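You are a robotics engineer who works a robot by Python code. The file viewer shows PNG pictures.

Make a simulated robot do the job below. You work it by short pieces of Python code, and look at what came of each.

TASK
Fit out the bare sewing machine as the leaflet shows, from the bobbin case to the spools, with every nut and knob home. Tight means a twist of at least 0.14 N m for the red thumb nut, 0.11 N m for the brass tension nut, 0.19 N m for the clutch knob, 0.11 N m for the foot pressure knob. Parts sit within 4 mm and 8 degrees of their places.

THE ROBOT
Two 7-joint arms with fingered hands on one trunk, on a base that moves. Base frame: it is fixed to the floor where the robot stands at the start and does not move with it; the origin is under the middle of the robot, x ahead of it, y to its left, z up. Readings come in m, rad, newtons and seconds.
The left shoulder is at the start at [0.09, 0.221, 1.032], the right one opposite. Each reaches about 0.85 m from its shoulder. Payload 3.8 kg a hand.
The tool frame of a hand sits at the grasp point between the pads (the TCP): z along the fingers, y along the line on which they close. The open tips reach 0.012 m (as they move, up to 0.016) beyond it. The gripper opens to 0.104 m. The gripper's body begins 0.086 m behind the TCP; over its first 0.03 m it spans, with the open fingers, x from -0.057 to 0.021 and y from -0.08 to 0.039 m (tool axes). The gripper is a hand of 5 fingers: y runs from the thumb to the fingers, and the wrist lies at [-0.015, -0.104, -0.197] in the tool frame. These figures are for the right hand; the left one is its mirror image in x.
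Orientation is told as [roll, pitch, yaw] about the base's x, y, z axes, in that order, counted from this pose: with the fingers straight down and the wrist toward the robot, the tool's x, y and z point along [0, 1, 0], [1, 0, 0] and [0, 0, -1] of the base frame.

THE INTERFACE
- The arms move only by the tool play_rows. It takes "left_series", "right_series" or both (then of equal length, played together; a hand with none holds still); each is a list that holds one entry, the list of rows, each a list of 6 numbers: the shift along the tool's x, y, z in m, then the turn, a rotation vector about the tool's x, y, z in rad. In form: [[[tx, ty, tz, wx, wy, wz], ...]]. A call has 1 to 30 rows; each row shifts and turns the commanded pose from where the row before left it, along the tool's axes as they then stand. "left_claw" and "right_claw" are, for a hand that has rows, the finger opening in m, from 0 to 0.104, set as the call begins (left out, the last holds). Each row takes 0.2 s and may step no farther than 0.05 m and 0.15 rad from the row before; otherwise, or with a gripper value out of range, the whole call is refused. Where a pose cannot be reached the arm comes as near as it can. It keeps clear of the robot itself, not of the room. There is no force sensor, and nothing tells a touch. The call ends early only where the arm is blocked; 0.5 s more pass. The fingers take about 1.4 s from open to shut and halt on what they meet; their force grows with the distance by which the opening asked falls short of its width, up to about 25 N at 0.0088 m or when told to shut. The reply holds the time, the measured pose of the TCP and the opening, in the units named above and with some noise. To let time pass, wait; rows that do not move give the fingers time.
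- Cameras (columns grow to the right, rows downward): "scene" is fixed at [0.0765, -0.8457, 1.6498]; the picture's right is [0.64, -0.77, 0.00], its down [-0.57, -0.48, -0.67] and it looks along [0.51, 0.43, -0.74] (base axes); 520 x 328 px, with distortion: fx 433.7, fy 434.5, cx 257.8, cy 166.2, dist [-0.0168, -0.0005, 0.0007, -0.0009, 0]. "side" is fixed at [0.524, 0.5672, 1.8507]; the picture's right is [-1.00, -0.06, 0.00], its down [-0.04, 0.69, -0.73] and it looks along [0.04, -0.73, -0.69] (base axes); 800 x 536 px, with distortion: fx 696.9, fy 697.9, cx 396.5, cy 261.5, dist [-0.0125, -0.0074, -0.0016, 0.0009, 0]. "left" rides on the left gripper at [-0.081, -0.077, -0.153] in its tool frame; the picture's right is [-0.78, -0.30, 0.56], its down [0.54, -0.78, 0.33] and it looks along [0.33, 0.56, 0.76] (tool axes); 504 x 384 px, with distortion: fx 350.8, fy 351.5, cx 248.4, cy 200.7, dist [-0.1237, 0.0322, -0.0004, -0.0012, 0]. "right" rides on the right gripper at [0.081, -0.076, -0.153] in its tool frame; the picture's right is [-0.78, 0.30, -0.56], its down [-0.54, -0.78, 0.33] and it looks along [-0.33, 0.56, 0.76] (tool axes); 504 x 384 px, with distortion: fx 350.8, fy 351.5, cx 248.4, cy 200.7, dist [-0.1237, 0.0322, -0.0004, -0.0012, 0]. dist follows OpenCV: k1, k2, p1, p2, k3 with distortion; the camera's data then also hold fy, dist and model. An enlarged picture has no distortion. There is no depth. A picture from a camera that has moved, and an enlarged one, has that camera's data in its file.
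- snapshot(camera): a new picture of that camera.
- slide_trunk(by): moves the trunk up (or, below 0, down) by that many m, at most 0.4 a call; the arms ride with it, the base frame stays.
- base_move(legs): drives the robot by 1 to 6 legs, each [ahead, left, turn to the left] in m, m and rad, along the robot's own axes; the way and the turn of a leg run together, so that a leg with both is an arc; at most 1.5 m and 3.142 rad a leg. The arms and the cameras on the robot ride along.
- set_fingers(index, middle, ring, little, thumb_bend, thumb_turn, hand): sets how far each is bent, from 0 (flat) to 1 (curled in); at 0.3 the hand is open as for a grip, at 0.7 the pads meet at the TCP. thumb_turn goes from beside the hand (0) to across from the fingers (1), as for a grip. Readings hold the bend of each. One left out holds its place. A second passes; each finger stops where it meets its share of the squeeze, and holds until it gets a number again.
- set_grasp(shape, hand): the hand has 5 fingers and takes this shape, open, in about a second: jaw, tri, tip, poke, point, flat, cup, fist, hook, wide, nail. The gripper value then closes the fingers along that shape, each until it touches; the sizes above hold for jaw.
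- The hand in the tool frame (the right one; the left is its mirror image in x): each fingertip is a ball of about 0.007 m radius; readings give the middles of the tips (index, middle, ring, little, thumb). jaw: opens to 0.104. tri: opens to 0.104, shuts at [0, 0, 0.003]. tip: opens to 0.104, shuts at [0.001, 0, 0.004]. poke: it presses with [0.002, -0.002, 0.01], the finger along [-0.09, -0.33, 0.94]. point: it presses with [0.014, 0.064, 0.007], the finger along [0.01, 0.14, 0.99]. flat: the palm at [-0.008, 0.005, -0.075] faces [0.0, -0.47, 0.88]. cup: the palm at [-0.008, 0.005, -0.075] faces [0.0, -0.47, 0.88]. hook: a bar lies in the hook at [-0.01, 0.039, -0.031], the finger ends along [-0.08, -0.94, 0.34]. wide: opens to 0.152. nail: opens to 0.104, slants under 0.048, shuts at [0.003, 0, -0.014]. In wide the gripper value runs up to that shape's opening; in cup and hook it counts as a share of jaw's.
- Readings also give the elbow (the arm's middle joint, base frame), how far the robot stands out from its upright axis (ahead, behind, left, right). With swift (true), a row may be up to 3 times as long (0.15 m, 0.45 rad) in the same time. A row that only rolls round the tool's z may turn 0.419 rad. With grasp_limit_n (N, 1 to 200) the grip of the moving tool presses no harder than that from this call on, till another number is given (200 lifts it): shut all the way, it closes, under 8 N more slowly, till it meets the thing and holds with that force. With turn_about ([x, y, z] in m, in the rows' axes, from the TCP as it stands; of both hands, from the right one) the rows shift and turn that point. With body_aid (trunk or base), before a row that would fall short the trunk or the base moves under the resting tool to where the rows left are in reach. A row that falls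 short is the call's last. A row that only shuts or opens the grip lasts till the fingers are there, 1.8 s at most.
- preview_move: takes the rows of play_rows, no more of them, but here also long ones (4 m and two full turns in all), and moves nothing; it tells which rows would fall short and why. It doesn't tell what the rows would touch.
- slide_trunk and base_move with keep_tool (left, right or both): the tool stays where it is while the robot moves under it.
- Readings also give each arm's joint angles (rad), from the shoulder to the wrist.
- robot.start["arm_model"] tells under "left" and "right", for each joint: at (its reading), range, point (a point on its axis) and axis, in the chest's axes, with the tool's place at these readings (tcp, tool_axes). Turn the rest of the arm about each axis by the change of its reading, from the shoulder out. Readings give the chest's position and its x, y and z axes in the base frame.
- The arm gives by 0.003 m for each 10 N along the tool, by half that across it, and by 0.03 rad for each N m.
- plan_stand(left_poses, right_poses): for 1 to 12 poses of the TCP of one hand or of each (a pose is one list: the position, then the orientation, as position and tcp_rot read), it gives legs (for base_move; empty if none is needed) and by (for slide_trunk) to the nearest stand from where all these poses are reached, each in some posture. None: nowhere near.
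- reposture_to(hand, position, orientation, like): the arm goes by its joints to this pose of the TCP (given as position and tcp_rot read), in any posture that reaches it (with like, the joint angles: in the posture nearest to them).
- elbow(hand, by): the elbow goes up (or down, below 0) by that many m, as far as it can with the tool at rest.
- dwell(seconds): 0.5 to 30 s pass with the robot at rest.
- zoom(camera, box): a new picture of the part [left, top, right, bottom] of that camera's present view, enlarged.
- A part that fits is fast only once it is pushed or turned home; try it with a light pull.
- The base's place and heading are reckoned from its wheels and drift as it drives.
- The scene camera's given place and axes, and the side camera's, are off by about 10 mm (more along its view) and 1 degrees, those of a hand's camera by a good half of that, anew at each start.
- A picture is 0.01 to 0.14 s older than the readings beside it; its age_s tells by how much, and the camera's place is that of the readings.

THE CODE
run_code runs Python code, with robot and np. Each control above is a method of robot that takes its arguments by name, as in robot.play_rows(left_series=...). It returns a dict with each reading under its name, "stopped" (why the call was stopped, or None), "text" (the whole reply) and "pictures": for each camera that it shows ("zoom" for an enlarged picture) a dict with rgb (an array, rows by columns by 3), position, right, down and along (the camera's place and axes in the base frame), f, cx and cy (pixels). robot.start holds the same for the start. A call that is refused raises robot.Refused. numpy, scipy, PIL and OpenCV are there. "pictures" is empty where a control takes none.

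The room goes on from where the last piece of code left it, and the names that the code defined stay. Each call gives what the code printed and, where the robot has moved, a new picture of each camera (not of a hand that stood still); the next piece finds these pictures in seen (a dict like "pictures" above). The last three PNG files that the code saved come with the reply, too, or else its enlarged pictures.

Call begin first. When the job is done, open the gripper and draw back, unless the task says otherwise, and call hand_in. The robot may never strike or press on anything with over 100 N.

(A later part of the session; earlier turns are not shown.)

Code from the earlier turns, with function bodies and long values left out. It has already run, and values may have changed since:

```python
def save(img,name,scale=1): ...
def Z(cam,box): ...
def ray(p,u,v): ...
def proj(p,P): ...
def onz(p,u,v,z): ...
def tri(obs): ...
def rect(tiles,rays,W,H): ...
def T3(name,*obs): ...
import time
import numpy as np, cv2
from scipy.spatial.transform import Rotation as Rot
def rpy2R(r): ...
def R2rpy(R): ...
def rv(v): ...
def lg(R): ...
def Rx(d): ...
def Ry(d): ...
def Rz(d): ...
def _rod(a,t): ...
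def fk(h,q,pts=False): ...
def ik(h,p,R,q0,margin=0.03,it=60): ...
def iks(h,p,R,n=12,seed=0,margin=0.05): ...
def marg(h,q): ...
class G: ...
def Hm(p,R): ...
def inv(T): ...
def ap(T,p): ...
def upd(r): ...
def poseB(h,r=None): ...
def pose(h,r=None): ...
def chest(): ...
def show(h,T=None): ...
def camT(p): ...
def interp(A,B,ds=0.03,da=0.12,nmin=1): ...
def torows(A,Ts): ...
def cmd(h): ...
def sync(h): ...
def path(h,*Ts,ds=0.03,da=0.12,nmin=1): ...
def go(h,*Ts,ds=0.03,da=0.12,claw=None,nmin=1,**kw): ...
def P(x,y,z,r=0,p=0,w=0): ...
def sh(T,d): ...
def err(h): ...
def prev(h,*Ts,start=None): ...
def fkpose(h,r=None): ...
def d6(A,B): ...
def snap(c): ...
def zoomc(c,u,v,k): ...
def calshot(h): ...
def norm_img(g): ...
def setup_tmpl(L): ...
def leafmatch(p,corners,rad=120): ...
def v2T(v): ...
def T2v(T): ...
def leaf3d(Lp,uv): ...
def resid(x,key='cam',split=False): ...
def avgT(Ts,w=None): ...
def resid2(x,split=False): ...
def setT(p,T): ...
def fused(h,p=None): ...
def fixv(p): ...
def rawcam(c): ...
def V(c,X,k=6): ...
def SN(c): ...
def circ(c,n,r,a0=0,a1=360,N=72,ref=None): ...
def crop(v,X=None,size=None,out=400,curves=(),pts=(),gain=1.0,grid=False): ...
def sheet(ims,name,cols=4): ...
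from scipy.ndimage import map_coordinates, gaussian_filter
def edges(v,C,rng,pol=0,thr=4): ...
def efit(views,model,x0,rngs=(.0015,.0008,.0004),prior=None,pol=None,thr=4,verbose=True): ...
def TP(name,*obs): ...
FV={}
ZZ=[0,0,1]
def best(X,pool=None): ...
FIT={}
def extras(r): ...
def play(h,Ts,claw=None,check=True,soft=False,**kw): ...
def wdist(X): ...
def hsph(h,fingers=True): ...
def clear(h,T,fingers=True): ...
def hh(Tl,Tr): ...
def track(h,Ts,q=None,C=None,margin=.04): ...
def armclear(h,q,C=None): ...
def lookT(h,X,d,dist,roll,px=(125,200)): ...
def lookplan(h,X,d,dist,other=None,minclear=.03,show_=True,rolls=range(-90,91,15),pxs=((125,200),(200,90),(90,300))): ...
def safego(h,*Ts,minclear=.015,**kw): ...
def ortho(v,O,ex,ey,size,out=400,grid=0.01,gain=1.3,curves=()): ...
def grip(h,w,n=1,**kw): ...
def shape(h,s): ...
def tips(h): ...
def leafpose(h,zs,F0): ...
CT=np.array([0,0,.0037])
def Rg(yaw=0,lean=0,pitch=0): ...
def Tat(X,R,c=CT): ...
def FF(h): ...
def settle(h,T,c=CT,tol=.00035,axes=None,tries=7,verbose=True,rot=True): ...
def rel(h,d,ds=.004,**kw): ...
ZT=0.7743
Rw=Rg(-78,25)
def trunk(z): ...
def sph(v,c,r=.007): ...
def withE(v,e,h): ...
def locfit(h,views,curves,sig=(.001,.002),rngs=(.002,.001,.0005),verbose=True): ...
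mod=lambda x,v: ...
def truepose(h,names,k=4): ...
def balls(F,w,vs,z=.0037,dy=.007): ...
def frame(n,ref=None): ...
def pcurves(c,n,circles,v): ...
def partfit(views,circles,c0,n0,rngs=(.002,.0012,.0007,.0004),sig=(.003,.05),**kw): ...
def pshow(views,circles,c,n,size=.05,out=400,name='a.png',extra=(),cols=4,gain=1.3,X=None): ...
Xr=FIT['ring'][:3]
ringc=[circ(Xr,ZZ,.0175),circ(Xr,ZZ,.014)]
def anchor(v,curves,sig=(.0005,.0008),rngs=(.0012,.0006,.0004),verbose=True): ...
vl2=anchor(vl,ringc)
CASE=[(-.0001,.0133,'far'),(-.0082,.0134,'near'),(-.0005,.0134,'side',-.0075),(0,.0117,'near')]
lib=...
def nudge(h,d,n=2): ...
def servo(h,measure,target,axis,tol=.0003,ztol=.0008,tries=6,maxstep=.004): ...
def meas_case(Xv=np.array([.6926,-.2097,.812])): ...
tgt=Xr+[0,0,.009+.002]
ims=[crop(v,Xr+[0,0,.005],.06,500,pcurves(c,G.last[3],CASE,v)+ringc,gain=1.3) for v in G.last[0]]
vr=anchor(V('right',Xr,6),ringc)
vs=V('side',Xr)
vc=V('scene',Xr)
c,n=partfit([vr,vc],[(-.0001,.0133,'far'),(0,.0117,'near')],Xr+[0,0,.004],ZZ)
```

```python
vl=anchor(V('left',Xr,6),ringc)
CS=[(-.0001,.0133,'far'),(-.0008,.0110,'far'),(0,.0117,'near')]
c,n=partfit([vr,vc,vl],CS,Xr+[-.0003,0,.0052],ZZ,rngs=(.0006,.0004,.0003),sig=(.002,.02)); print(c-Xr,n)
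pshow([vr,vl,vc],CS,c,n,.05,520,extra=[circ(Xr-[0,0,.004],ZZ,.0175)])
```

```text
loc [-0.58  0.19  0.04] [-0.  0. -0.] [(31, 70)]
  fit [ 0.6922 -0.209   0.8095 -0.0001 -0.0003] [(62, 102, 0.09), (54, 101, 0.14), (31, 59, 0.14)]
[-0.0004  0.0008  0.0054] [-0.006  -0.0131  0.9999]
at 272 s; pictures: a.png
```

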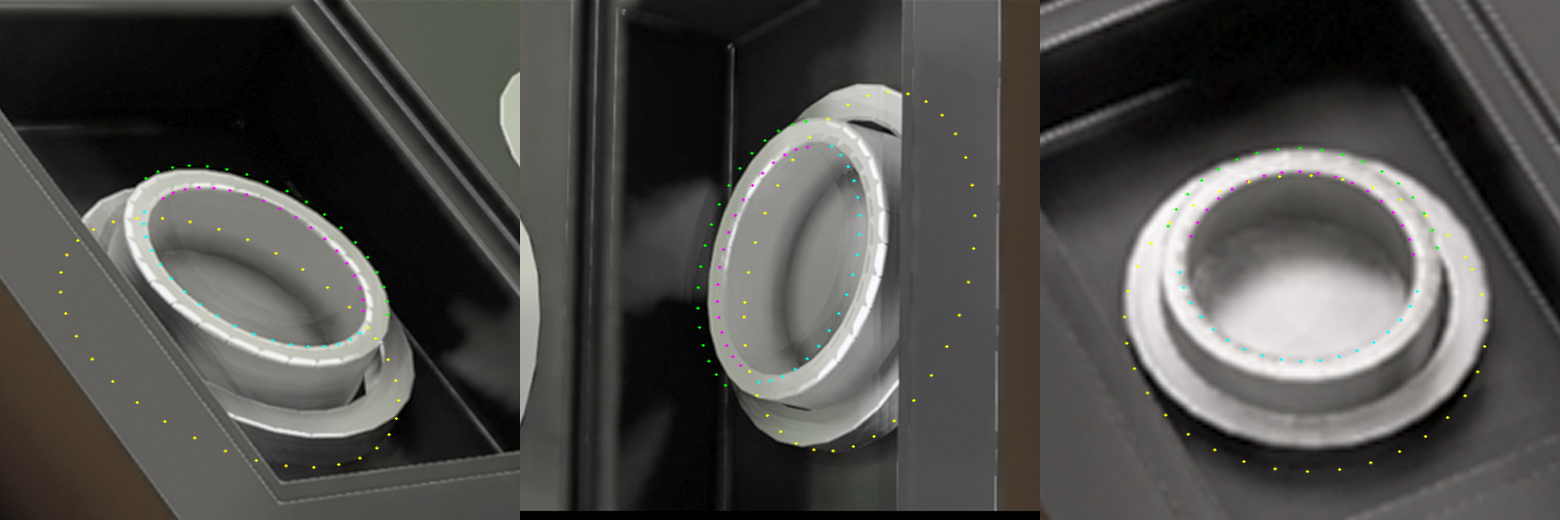

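```python
lib=r'''
def gscore(v,C,cap=25):
    if '_g' not in v:
        f=gaussian_filter(v['rgb'].astype(np.float32),(1.0,1.0,0)); v['_g']=(np.gradient(f,axis=1),np.gradient(f,axis=0))
    q=proj(v,C); t=np.gradient(q,axis=0); t/=np.linalg.norm(t,axis=1)[:,None]+1e-9
    H_,W_=v['rgb'].shape[:2]; i=np.clip(np.round(q[:,1]).astype(int),0,H_-1); j=np.clip(np.round(q[:,0]).astype(int),0,W_-1)
    g=v['_g'][0][i,j]*t[:,1:2]-v['_g'][1][i,j]*t[:,0:1]
    ok=(q[:,0]>0)&(q[:,0]<W_-1)&(q[:,1]>0)&(q[:,1]<H_-1)
    return (np.sqrt(np.minimum(np.linalg.norm(g,axis=1),cap))*ok).sum()
def coarse(views,circles,c0,n0,sp=.001,sa=.03,N=500,seed=0):
    rs=np.random.RandomState(seed); B=frame(n0); c0=np.array(c0,float)
    def un(x): n=B@np.r_[x[3],x[4],1]; return c0+x[:3],n/np.linalg.norm(n)
    sg=np.array([sp]*3+[sa]*2)
    def f(x): return sum(gscore(v,C) for v in views for C in pcurves(*un(x),circles,v))
    X=rs.randn(N,5)*sg; X[0]=0; S=np.array([f(x) for x in X])
    for sc in (.45,.25,.12):
        i=np.argsort(-S)[:8]; Y=np.repeat(X[i],20,0)+rs.randn(160,5)*sg*sc
        X=np.vstack([X[i],Y]); S=np.r_[S[i],[f(x) for x in Y]]
    return un(X[np.argmax(S)])
def pfit(views,circles,c0,n0,sp=.001,sa=.03,verbose=True,N=400):
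    c,n=coarse(views,circles,c0,n0,sp,sa,N)
    return partfit(views,circles,c,n,rngs=(.0004,.0003),sig=(.001,min(.02,sa)),verbose=verbose)
'''
open('lib17.py','w').write(lib); exec(lib)
t0=time.time()
CS=[(0,.0131),(0,.0116)]
c,n=pfit([vr,vc,vl],CS,Xr+[0,0,.0046],ZZ); print(c-Xr,n,time.time()-t0)
FIT['case_in']=c
pshow([vr,vl,vc],CS,c,n,.05,520,extra=[circ(Xr-[0,0,.0045],ZZ,.0175)],gain=2)
```

```text
fit [ 0.6922 -0.2091  0.8084  0.0001  0.0006] [(64, 104, 0.11), (53, 120, 0.18), (79, 103, 0.07)]
[-0.0004  0.0006  0.0042] [-0.0011  0.002   1.    ] 2.063708543777466
at 272 s; pictures: a.png
```

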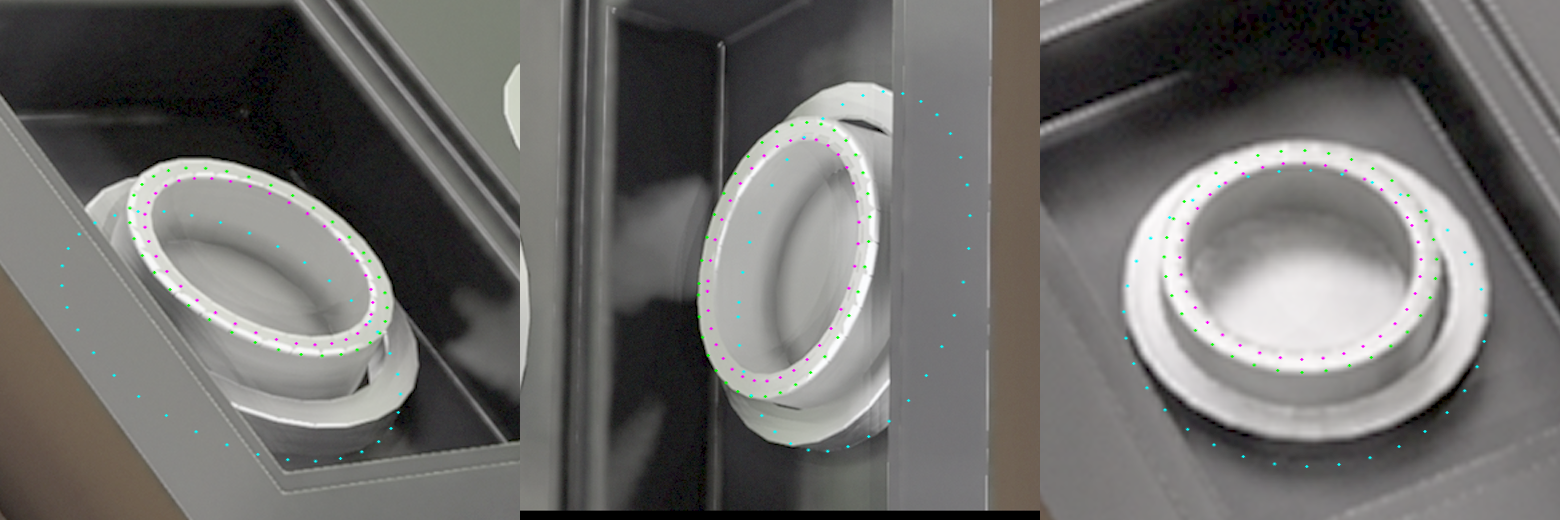

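```python
Rp=Rg(-88,25); Xb=np.r_[FIT['bobbin'][:2],ZT+.009]
grip('left',.032)
go('left',Tat(Xb+[0,0,.06],Rp),ds=.02); go('left',Tat(Xb+[0,0,.012],Rp),ds=.01)
settle('left',Tat(Xb+[0,0,.012],Rp),tol=.0005)
Ft,e=truepose('left',['bobbin','case_in'] if False else ['bobbin'])
vl=V('left',Xb,2.5); vs=V('side',Xb); vc=V('scene',Xb)
BOB=[(0,.0101),(0,.0029),(-.0112,.0101,'near')]
pshow([vl,vs,vc],BOB,FIT['bobbin'][:3],np.array([0,0,1.]),.11,520)
```

```text
settled 4 [-0.19  0.41 -0.21] [0.06 0.08 0.19]
  loc [ 2.22 -0.01  0.01] [0. 0. 0.] [(17, 23)]
at 284 s; pictures: scene, left, side, a.png
```

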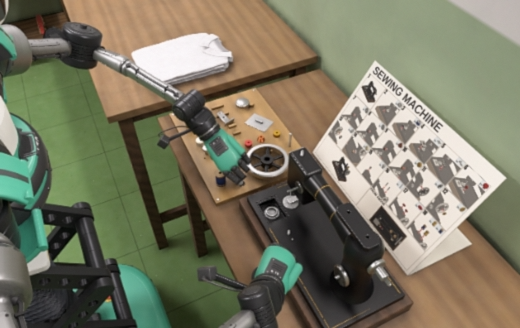

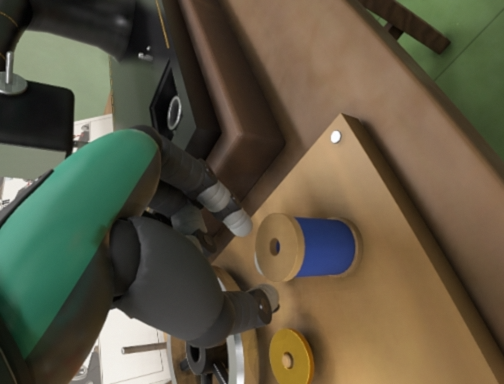

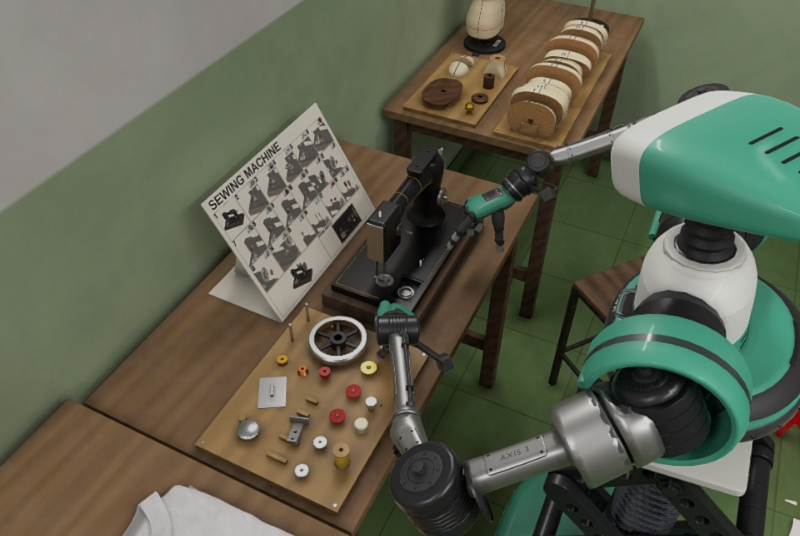

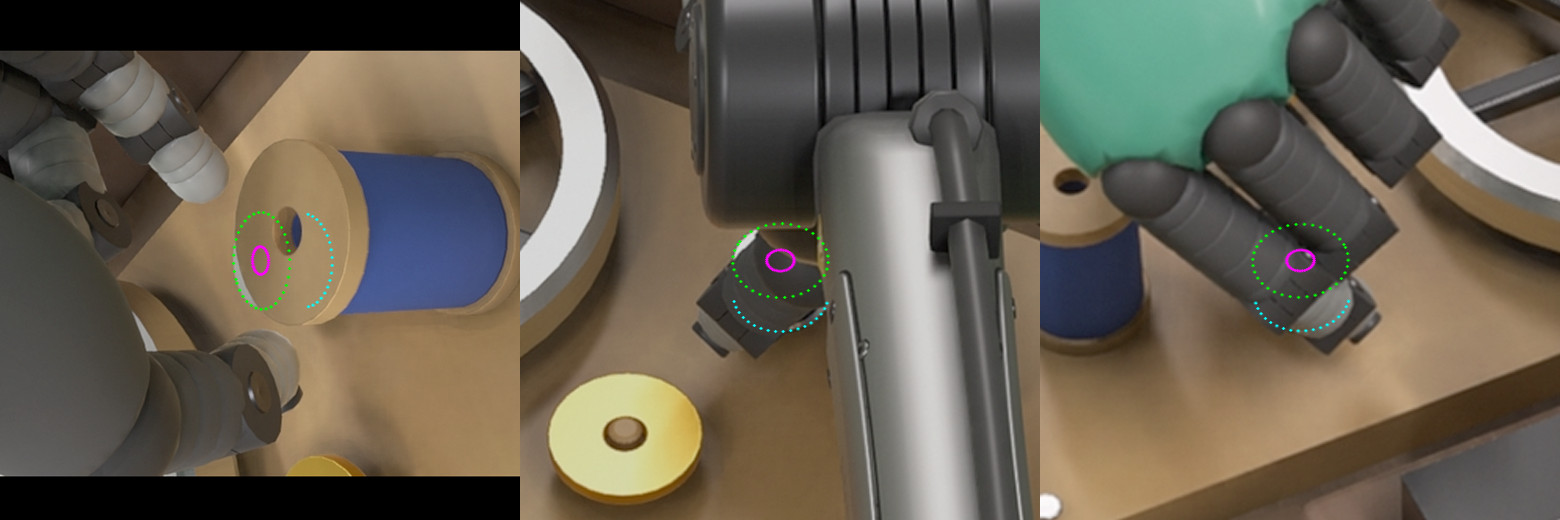

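```python
rel('left',[0,0,-.011],ds=.006)
settle('left',Tat(Xb,Rp),tol=.0005)
Ft,e=truepose('left',['blue','washer']); print(ap(Ft,CT)-Xb)
if np.linalg.norm(ap(Ft,CT)-Xb)>.0012: nudge('left',Xb-ap(Ft,CT))
r=grip('left',0.0,grasp_limit_n=4); print(r['left_grip_width'],tips('left')[::4])
rel('left',[0,0,.008],ds=.002); print(G.r['left_grip_width'])
upd(robot.dwell(seconds=1.5)); print(G.r['left_grip_width'])
c0=ap(pose('left'),CT)+[0,0,.003]
vl=V('left',c0,4); vr=V('right',c0,6)
pshow([vl,vr],BOB,c0,np.array([0,0,1.]),.06,520)
```

```text
settled 2 [0.14 0.38 0.33] [0.03 0.04 0.2 ]
  loc [ 0.55 -0.18 -0.63] [0.44 0.39 0.  ] [(56, 71), (50, 50)]
[ 0.0007  0.0002 -0.0003]
0.0237 [[-0.4, 16.2, 3.5], [0.2, -16.8, 2.9]]
0.0208
0.0208
at 296 s; pictures: scene, left, side, a.png
```

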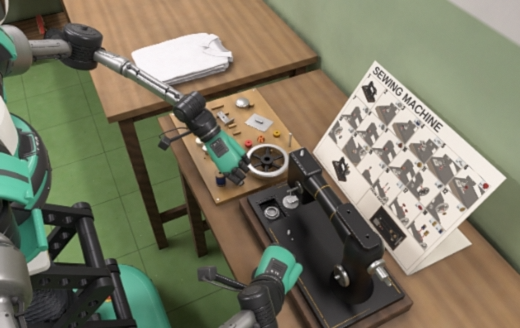

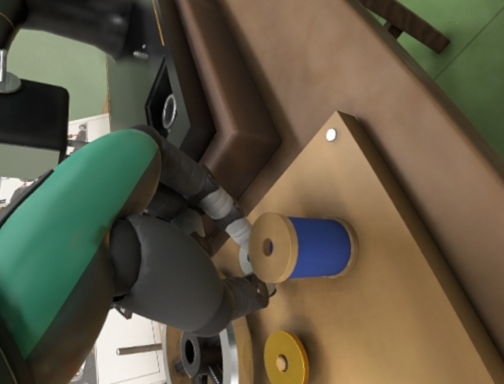

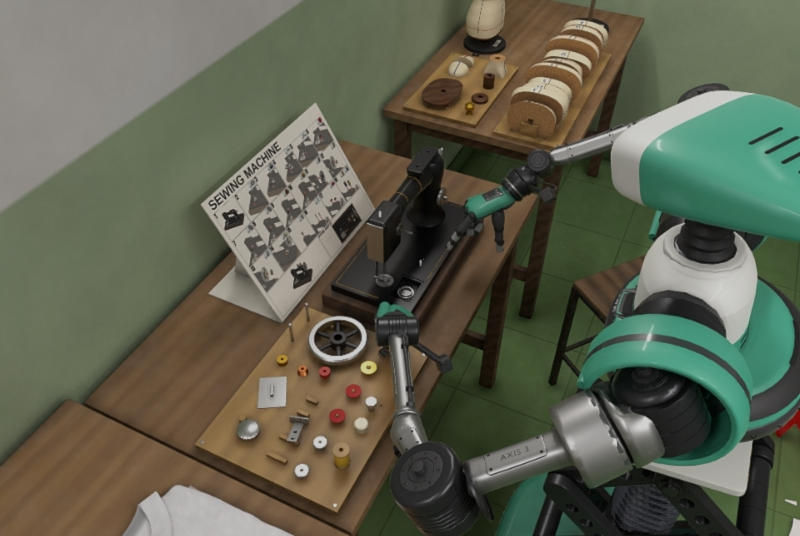

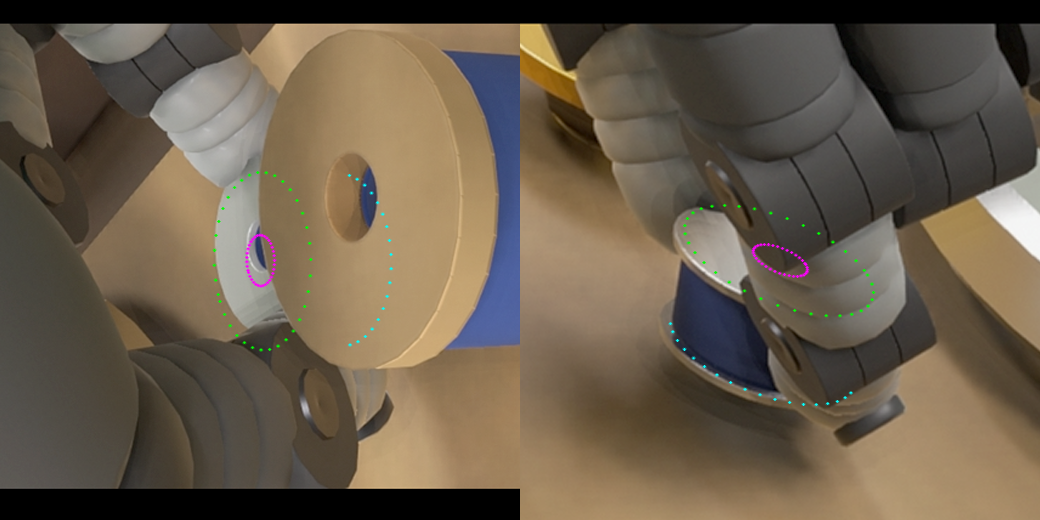

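```python
rel('left',[0.004,0,.045],ds=.008)
go('left',Tat([.675,-.15,.84],Rg(-82,25)),Tat([.6922,-.2091,.84],Rw),ds=.015,da=.07); rel('left',[0,0,-.011])
print(G.r['left_grip_width'])
Xk=FIT['case_in']; casec=[circ(Xk,ZZ,.0131),circ(Xk,ZZ,.0116)]
BOB=[(0,.0100),(0,.0029),(-.0116,.0101,'near')]
G.ch=CT+Rw.T@[0,0,.003]; G.nh=Rw.T@[0,0,1.]
def meas2(h,o,circles,anch,Xv,kh=4,ko=6,sp=.001,sa=.03,fixed=(),verbose=True):
    vs=[V(h,Xv,kh)]+([V(o,Xv,ko)] if o else [])
    if anch is not None: vs=[anchor(v,anch,verbose=False) for v in vs]
    vs+=[V(c,Xv) for c in fixed]
    F=vs[0]['F']
    c,n=pfit(vs,circles,ap(F,G.ch),F[:3,:3]@G.nh,sp,sa,verbose=False)
    G.last=(vs,circles,c,n); G.ch=ap(inv(F),c); G.nh=F[:3,:3].T@n
    if verbose: print('  inhand',np.round(G.ch*1000,1),'n',n)
    return c,n
c,n=meas2('left','right',BOB,ringc+casec,Xk+[0,0,.012],sp=.0015,sa=.05); print(c-Xk)
pshow(*G.last,.06,600,extra=ringc+casec,X=Xk+[0,0,.012])
```

```text
0.0173
  inhand [0.8 0.7 2.3] n [-0.0284 -0.0096  0.9995]
[ 0.0002 -0.001   0.0213]
at 305 s; pictures: scene, left, side, a.png
```

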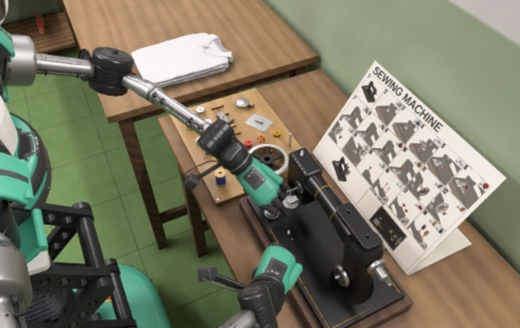

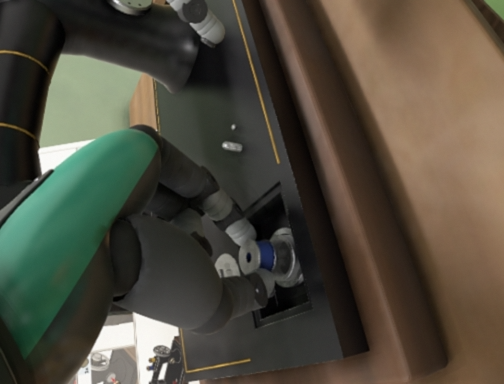

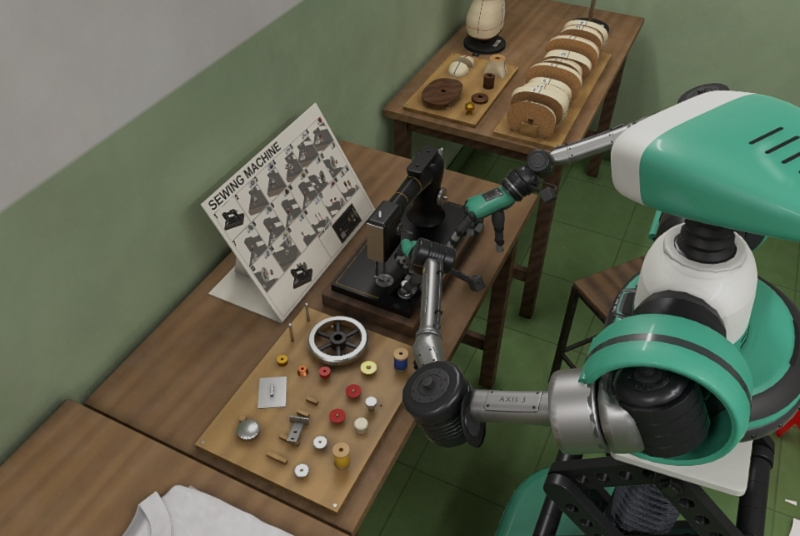

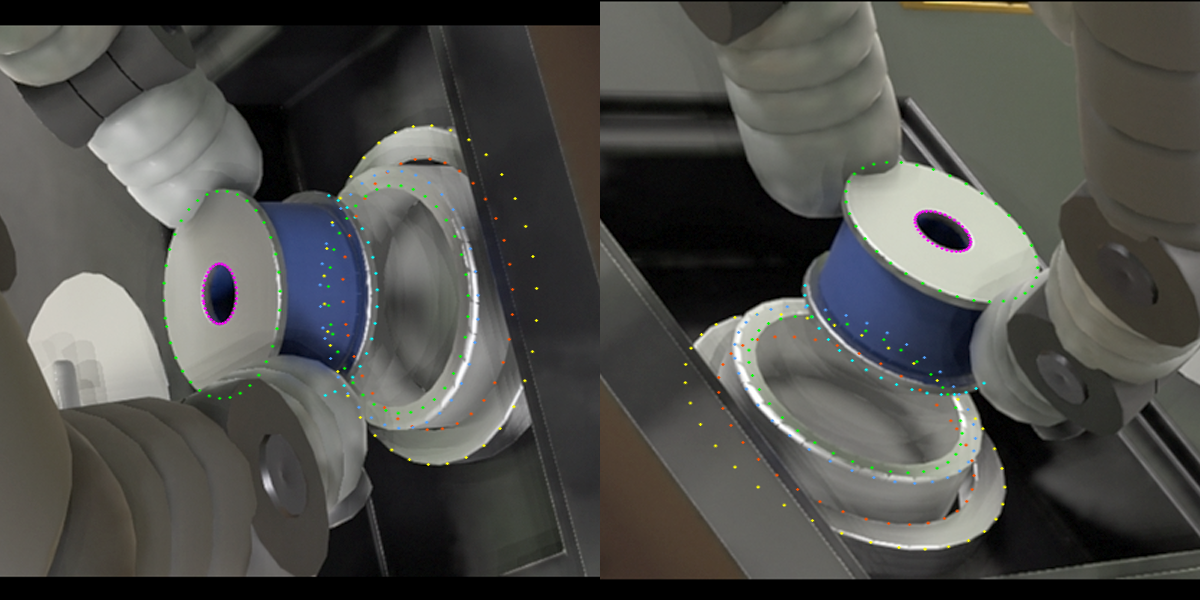

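```python
def mb():
    c,n=meas2('left','right',BOB,ringc+casec,Xk+[0,0,.008],sp=.0007,sa=.02); return c-.012*n
foot=c-.012*n; tgt=Xk+[0,0,.0015]
rel('left',tgt-foot+[0,0,.0005])
foot=servo('left',mb,tgt,ZZ,tol=.0004)
ims=[crop(v,Xk+[0,0,.005],.05,450,pcurves(*G.last[2:],BOB,v)+casec,gain=1.3) for v in G.last[0]]
go('left',sh(cmd('left'),np.r_[(tgt-foot)[:2],-.0042]),ds=.0012)
print(mb()-Xk,G.r['left_grip_width'],err('left'))
ims+=[crop(v,Xk+[0,0,.005],.05,450,pcurves(*G.last[2:],BOB,v)+casec,gain=1.3) for v in G.last[0]]
sheet(ims,'a.png',4)
```

```text
inhand [0.8 1.1 2.7] n [-0.0588 -0.0442  0.9973]
  servo 0 [1.26 0.2  0.63]
  inhand [0.5 0.5 2.1] n [-0.0221 -0.0205  0.9995]
  servo 1 [-1.54  0.06  0.39]
  inhand [0.7 0.7 2.5] n [-0.0228 -0.0147  0.9996]
  servo 2 [ 0.49  0.39 -0.36]
  inhand [0.7 0.7 2.5] n [-0.024  -0.018   0.9995]
  servo 3 [ 0.4   0.34 -0.28]
  inhand [1.  1.1 3.2] n [-0.0211 -0.0222  0.9995]
  servo 4 [-0.66  0.71 -0.32]
  inhand [0.7 0.7 2.5] n [-0.028  -0.0307  0.9991]
  servo 5 [ 0.79 -0.48 -0.78]
  inhand [0.8 0.8 2.7] n [-0.0294 -0.0321  0.9991]
  servo 6 [-0.05 -0.21 -0.11]
  inhand [0.3 2.1 3.7] n [-0.0145 -0.0259  0.9996]
[-0.0021 -0.0006 -0.0024] 0.0167 (array([ 1.6,  0.8, -0.1]), array([ 0.27, -0.16, -0.1 ]))
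at 330 s; pictures: scene, left, side, a.png
```

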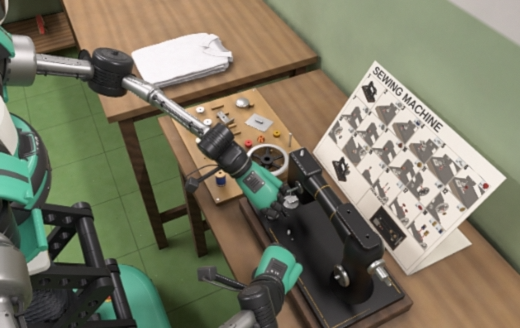

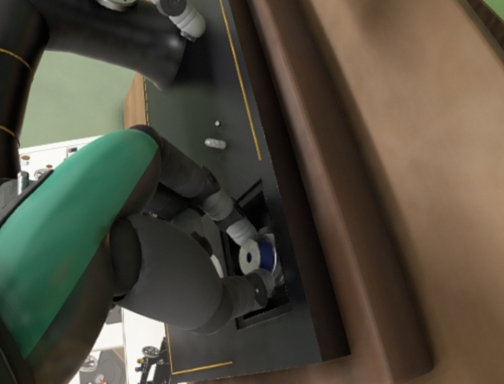

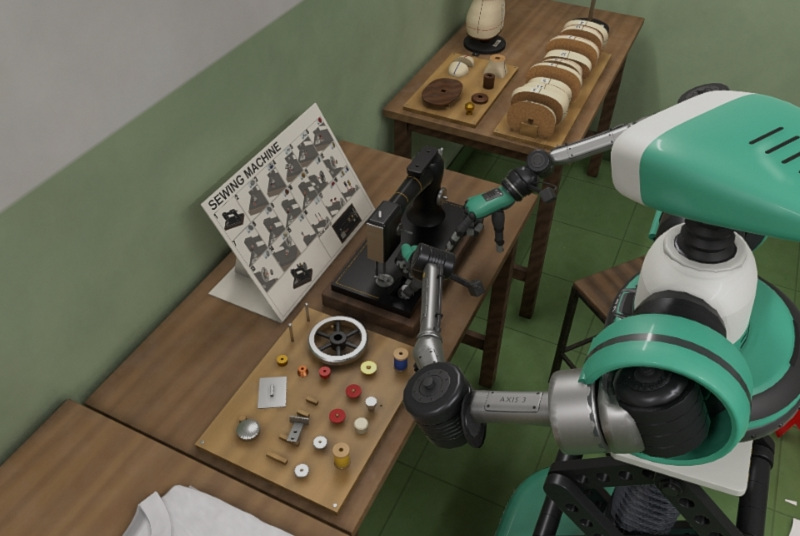

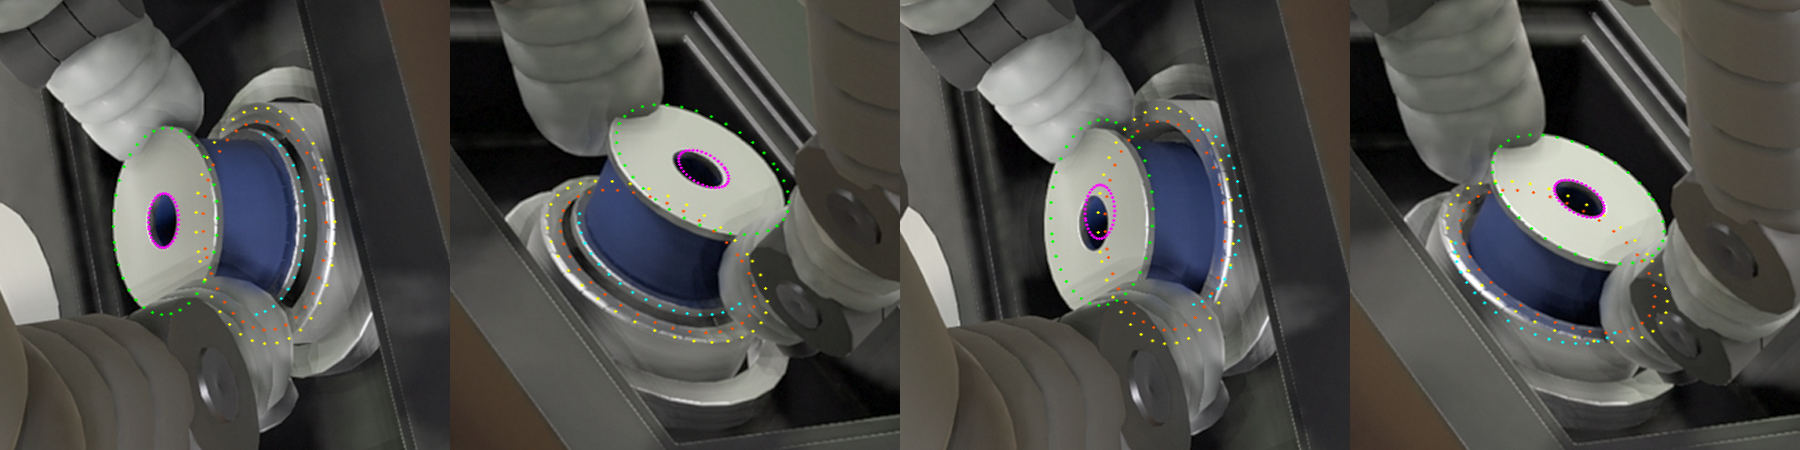

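```python
go('left',sh(cmd('left'),[0.0003,0,-.0015]),ds=.001)
grip('left',.025); print(G.r['left_grip_width'],err('left'))
rel('left',[0,0,.022],ds=.006)
go('left',Tat([.665,-.15,.86],Rg(-75,25)),ds=.02)
vr=anchor(V('right',Xr,6),ringc); vl=anchor(V('left',Xr,6),ringc); vc=V('scene',Xr)
BT=[(0,.0100),(0,.0029)]
c,n=pfit([vr,vl,vc],BT,Xk+[0,0,.005],ZZ,sp=.0015); print(c,c-Xk,n)
pshow([vr,vl,vc],BT,c,n,.05,500)
```

```text
0.0236 (array([ 2. , -0.2, -1.5]), array([ 0.27, -0.16, -0.1 ]))
  loc [ 0.38 -0.69  0.1 ] [-0. -0. -0.] [(60, 100)]
  loc [-0.01 -0.21  0.36] [ 0.  0. -0.] [(55, 86)]
  fit [ 0.6915 -0.2089  0.813   0.0001 -0.0002] [(112, 144, 0.07), (120, 143, 0.06), (87, 142, 0.11)]
[ 0.6915 -0.2089  0.813 ] [-0.0008  0.0002  0.0046] [-0.0248 -0.0123  0.9996]
at 339 s; pictures: scene, left, side, a.png
```

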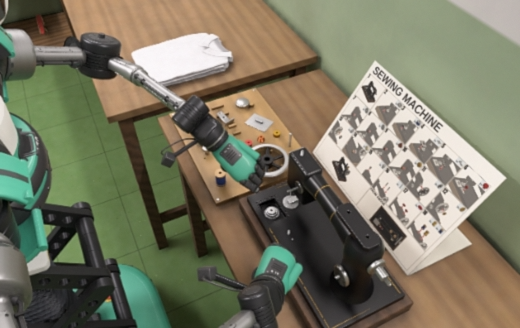

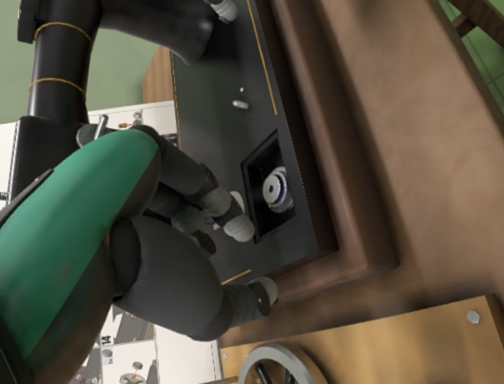

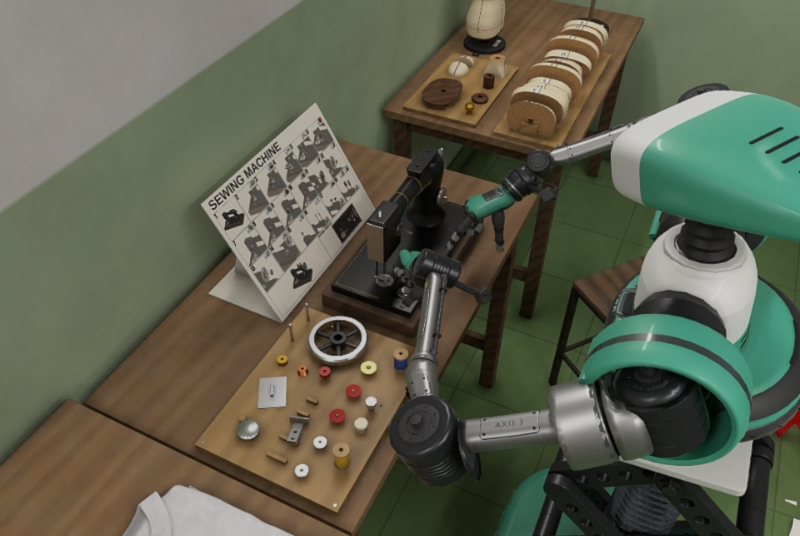

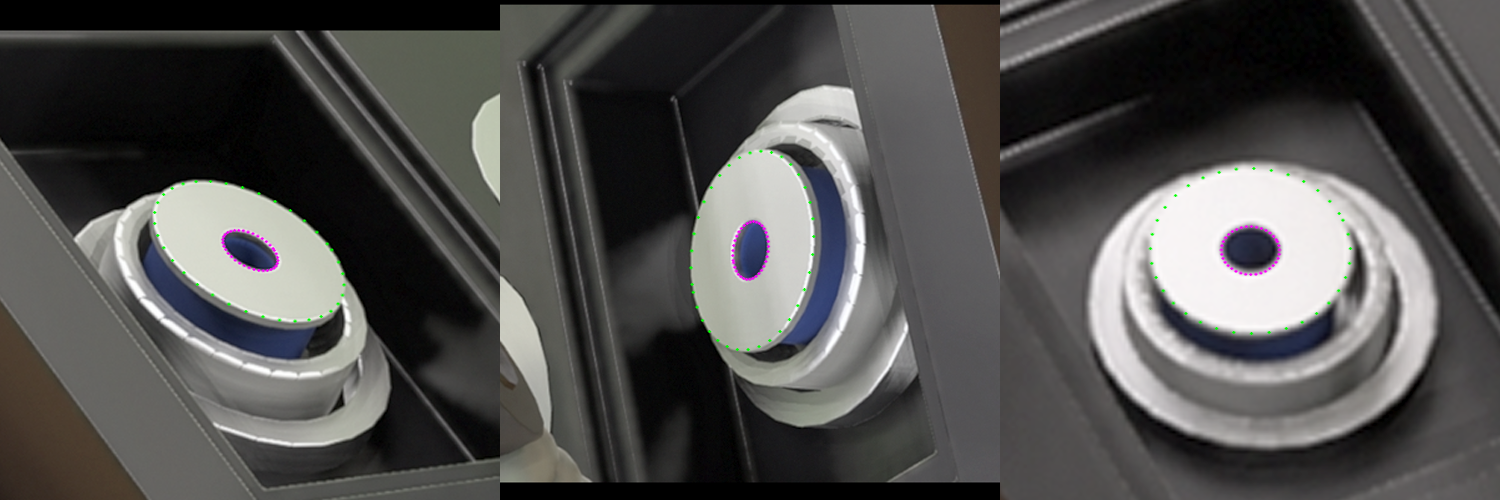

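```python
grip('left',0.002,grasp_limit_n=4)
go('left',Tat([.6915,-.209,.84],Rw),ds=.02); go('left',Tat([.6915,-.209,.826],Rw),ds=.006)
settle('left',Tat([.6915,-.209,.8245],Rw),tol=.0008)
rel('left',[0,0,-.005],ds=.0017); print(err('left'),ap(FF('left'),CT))
rel('left',[0,0,.02],ds=.006); go('left',Tat([.66,-.08,.90],Rg(-50,10)),ds=.025)
lib=r'''
def seg(a,b,N=24,t0=.08,t1=.92):
    a=np.array(a,float);b=np.array(b,float); return a+np.outer(np.linspace(t0,t1,N),b-a)
def rectc(a,b,z=0,N=30):
    c=[(-a,-b,z),(a,-b,z),(a,b,z),(-a,b,z)]; return [seg(c[i],c[(i+1)%4],N) for i in range(4)]
def rigidfit(views,curves,T0,sp=.001,sa=.02,N=400,verbose=True,rngs=(.0005,.0003),mask=(1,1,1,1,1,1)):
    cf=curves if callable(curves) else (lambda v,T:curves)
    mask=np.array(mask,float); sg=np.array([sp]*3+[sa]*3)*mask
    def un(x,T0): return Hm(T0[:3,3]+x[:3],rv(x[3:])@T0[:3,:3])
    CV=[cf(v,T0) for v in views]
    if N:
        rs=np.random.RandomState(0)
        def f(x):
            T=un(x,T0); return sum(gscore(v,ap(T,C)) for v,cs in zip(views,CV) for C in cs)
        X=rs.randn(N,6)*sg;X[0]=0;S=np.array([f(x) for x in X])
        for sc in (.45,.25,.12):
            i=np.argsort(-S)[:8]; Y=np.repeat(X[i],20,0)+rs.randn(160,6)*sg*sc
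            X=np.vstack([X[i],Y]); S=np.r_[S[i],[f(x) for x in Y]]
        T0=un(X[np.argmax(S)],T0)
    k=np.array([1,1,1,40,40,40.])
    x=efit(views,lambda x,v:[ap(un(x*k,T0),C) for C in CV[[id(a) for a in views].index(id(v))]],np.zeros(6),rngs,prior=np.maximum(sg,1e-7)/k,verbose=verbose)
    return un(x*k,T0)
def rshow(views,curves,T,size=.1,out=500,name='a.png',extra=(),X=None,cols=4,gain=1.3):
    cf=curves if callable(curves) else (lambda v,T:curves)
    sheet([crop(v,T[:3,3] if X is None else X,size,out,[ap(T,C) for C in cf(v,T)]+list(extra),gain=gain) for v in views],name,cols)
def eul(T): return np.round(np.degrees(Rot.from_matrix(T[:3,:3]).as_euler('xyz')),2)
'''
open('lib18.py','w').write(lib); exec(lib)
Xp=np.array([.8178,.1142,.7765])
vs=V('side',Xp); vc=V('scene',Xp)
x=efit([vs,vc],lambda x,v:[ap(Hm(x[:3],Rz(30.3+x[3]*1000)),C) for C in rectc(x[4],x[5])],np.r_[Xp,0,.0256,.0346])
TPL=Hm(x[:3],Rz(30.3+x[3]*1000)); PA,PB=x[4:6]; print(eul(TPL))
Xw=np.array([.692,-.2092,.8175]); ws=[V('side',Xw),V('scene',Xw),anchor(V('right',Xw,3),ringc)]
x=efit(ws,lambda x,v:[ap(Hm(x[:3],Rz(x[3]*1000)),C) for C in rectc(x[4],x[5])],np.r_[Xw,0,.0263,.0354],rngs=(.0008,.0005,.0004))
TWL=Hm(x[:3],Rz(x[3]*1000)); WA,WB=x[4:6]; print(eul(TWL))
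ims=[crop(v,Xp,.1,520,[ap(TPL,C) for C in rectc(PA,PB)+rectc(.0025,.011,.008)]) for v in (vs,vc)]+[crop(v,Xw,.1,520,[ap(TWL,C) for C in rectc(WA,WB)],gain=2) for v in ws]
sheet(ims,'a.png',3)
```

```text
settled 1 [-0.18  0.68 -0.09] [-0.05 -0.01  0.05]
(array([ 2.8, -1. ,  0.5]), array([ 0.02, -0.42,  0.09])) [ 0.6916 -0.2093  0.8225]
  fit [0.8179 0.1142 0.7764 0.0002 0.0256 0.0348] [(120, 120, 0.02), (73, 99, 0.03)]
[ 0.    0.   30.48]
  loc [0.2  0.08 0.13] [-0. -0. -0.] [(48, 99)]
  fit [ 0.6923 -0.2097  0.8169 -0.0001  0.026   0.0355] [(9, 42, 0.3), (87, 102, 0.02), (89, 110, 0.08)]
[ 0.    0.   -0.07]
at 353 s; pictures: scene, left, side, a.png
```

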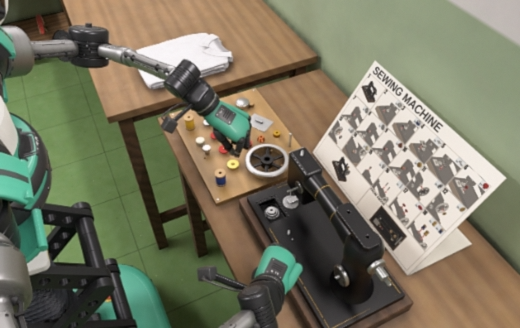

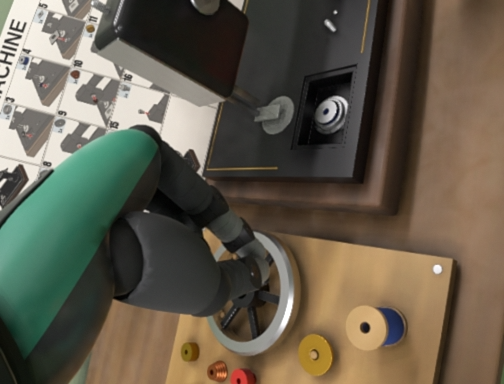

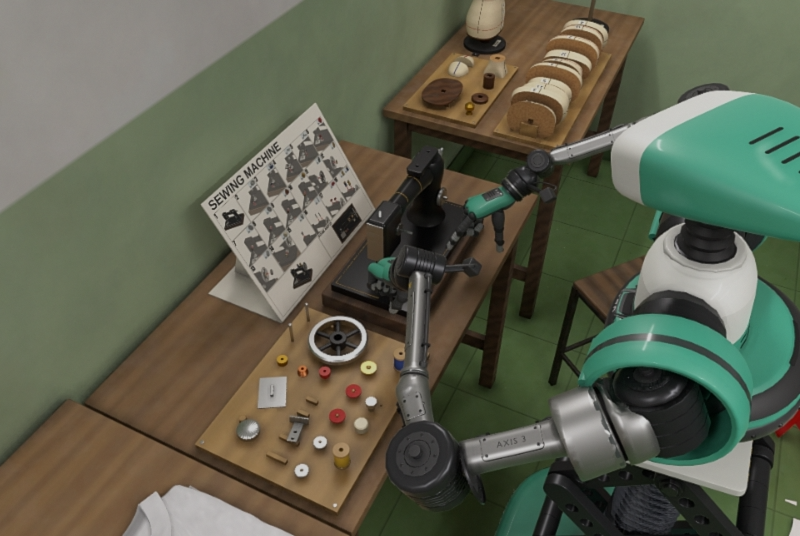

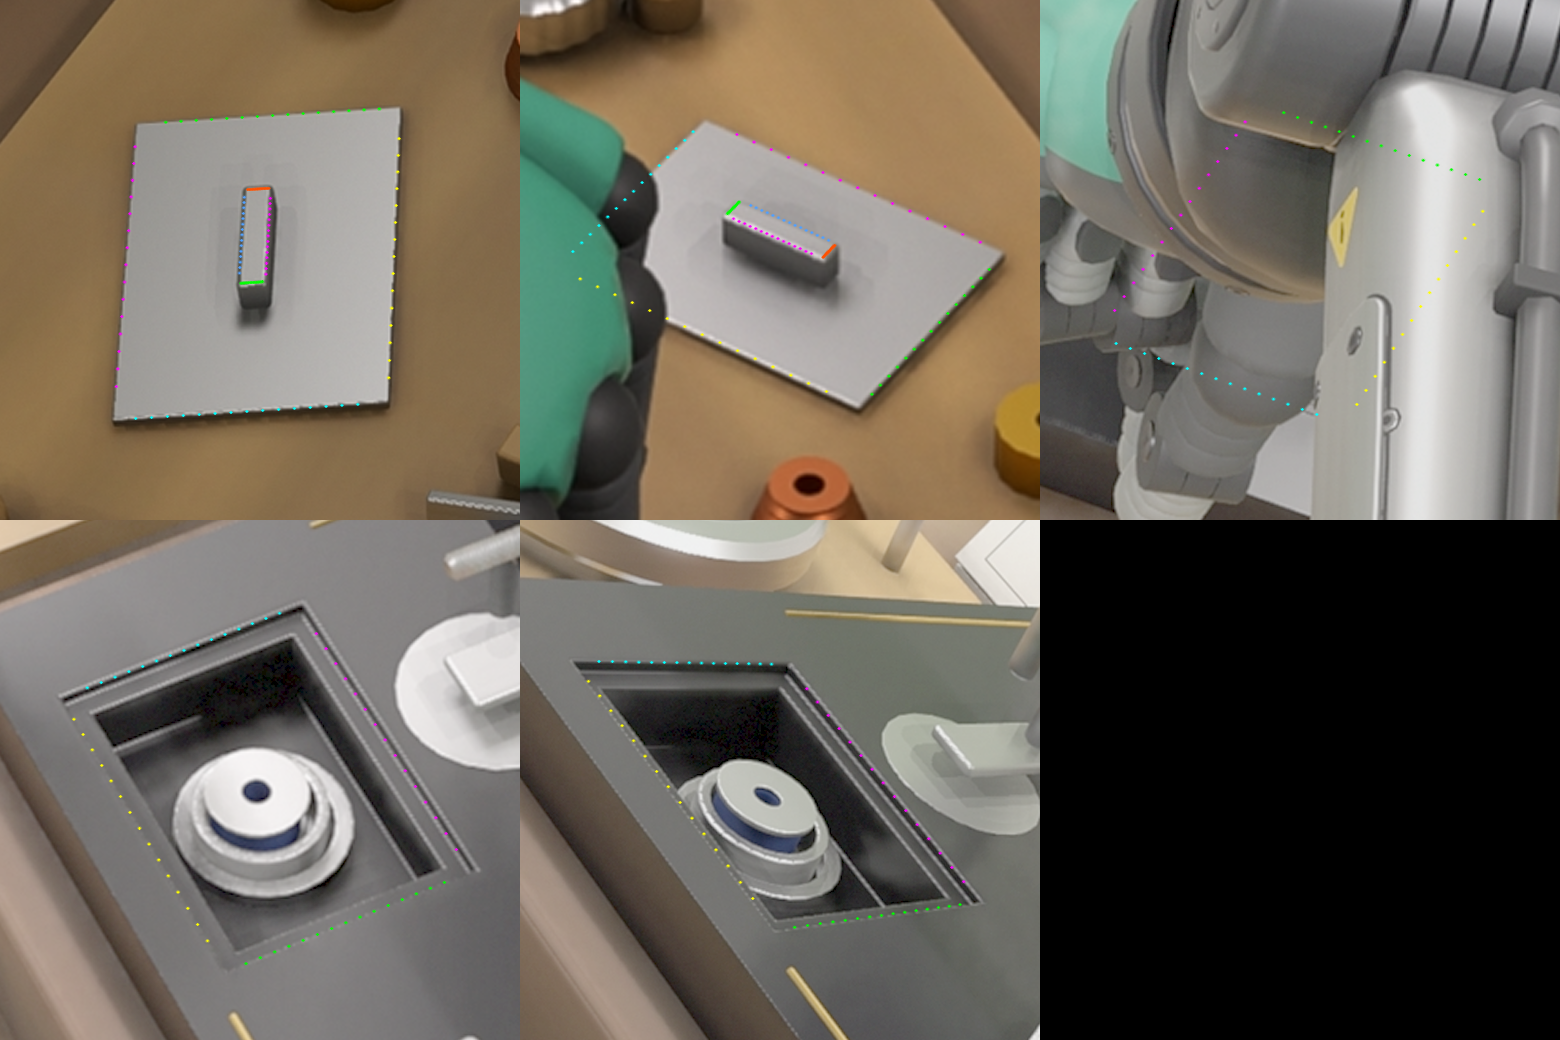

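```python
def boxc(lo,hi):
    import itertools
    out=[]
    for ax in range(3):
        o=[i for i in range(3) if i!=ax]
        for a,b in itertools.product((0,1),(0,1)):
            p=np.zeros(3);p[o[0]]=(lo,hi)[a][o[0]];p[o[1]]=(lo,hi)[b][o[1]];q=p.copy();p[ax]=lo[ax];q[ax]=hi[ax];out.append(np.array([p,q]))
    return out
bx=boxc((.733,-.27,.880),(.777,-.195,.982))
vl=V('left',[.74,-.22,.92],2)
ims=[crop(v,[.75,-.23,.925],.17,520,bx,gain=1.8) for v in FV['head']+[vl]]
Rp=Rg(30.5,0); Xg=TPL[:3,3]+[0,0,.0075]
grip('left',.018)
print(prev('left',Tat(Xg+[0,0,.08],Rp),Tat(Xg,Rp),Tat([.68,-.1,.86],Rg(0)),Tat([.69,-.21,.825],Rg(0))))
safego('left',Tat(Xg+[0,0,.08],Rp)); go('left',Tat(Xg+[0,0,.013],Rp),ds=.015)
F=settle('left',Tat(Xg+[0,0,.012],Rp),tol=.0005)
vl=V('left',Xg,2.5); vs=V('side',Xg); vc=V('scene',Xg)
PLATE=rectc(PA,PB)+rectc(.0027,.0117,.008,22)
ims+=[crop(v,Xg,.1,520,[ap(TPL,C) for C in PLATE]) for v in (vl,vs,vc)]
sheet(ims,'a.png',3)
```

```text
every row is in reach
left fingertips at the last pose, as now bent (base frame): [[0.573, -0.462, 0.823], [0.558, -0.448, 0.874], [0.561, -0.431, 0.882], [0.566, -0.419, 0.889], [0.544, -0.45, 0.824]]
settled 4 [-0.16  0.49 -0.08] [ 0.24 -0.26  0.09]
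at 368 s; pictures: scene, left, side, a.png
```

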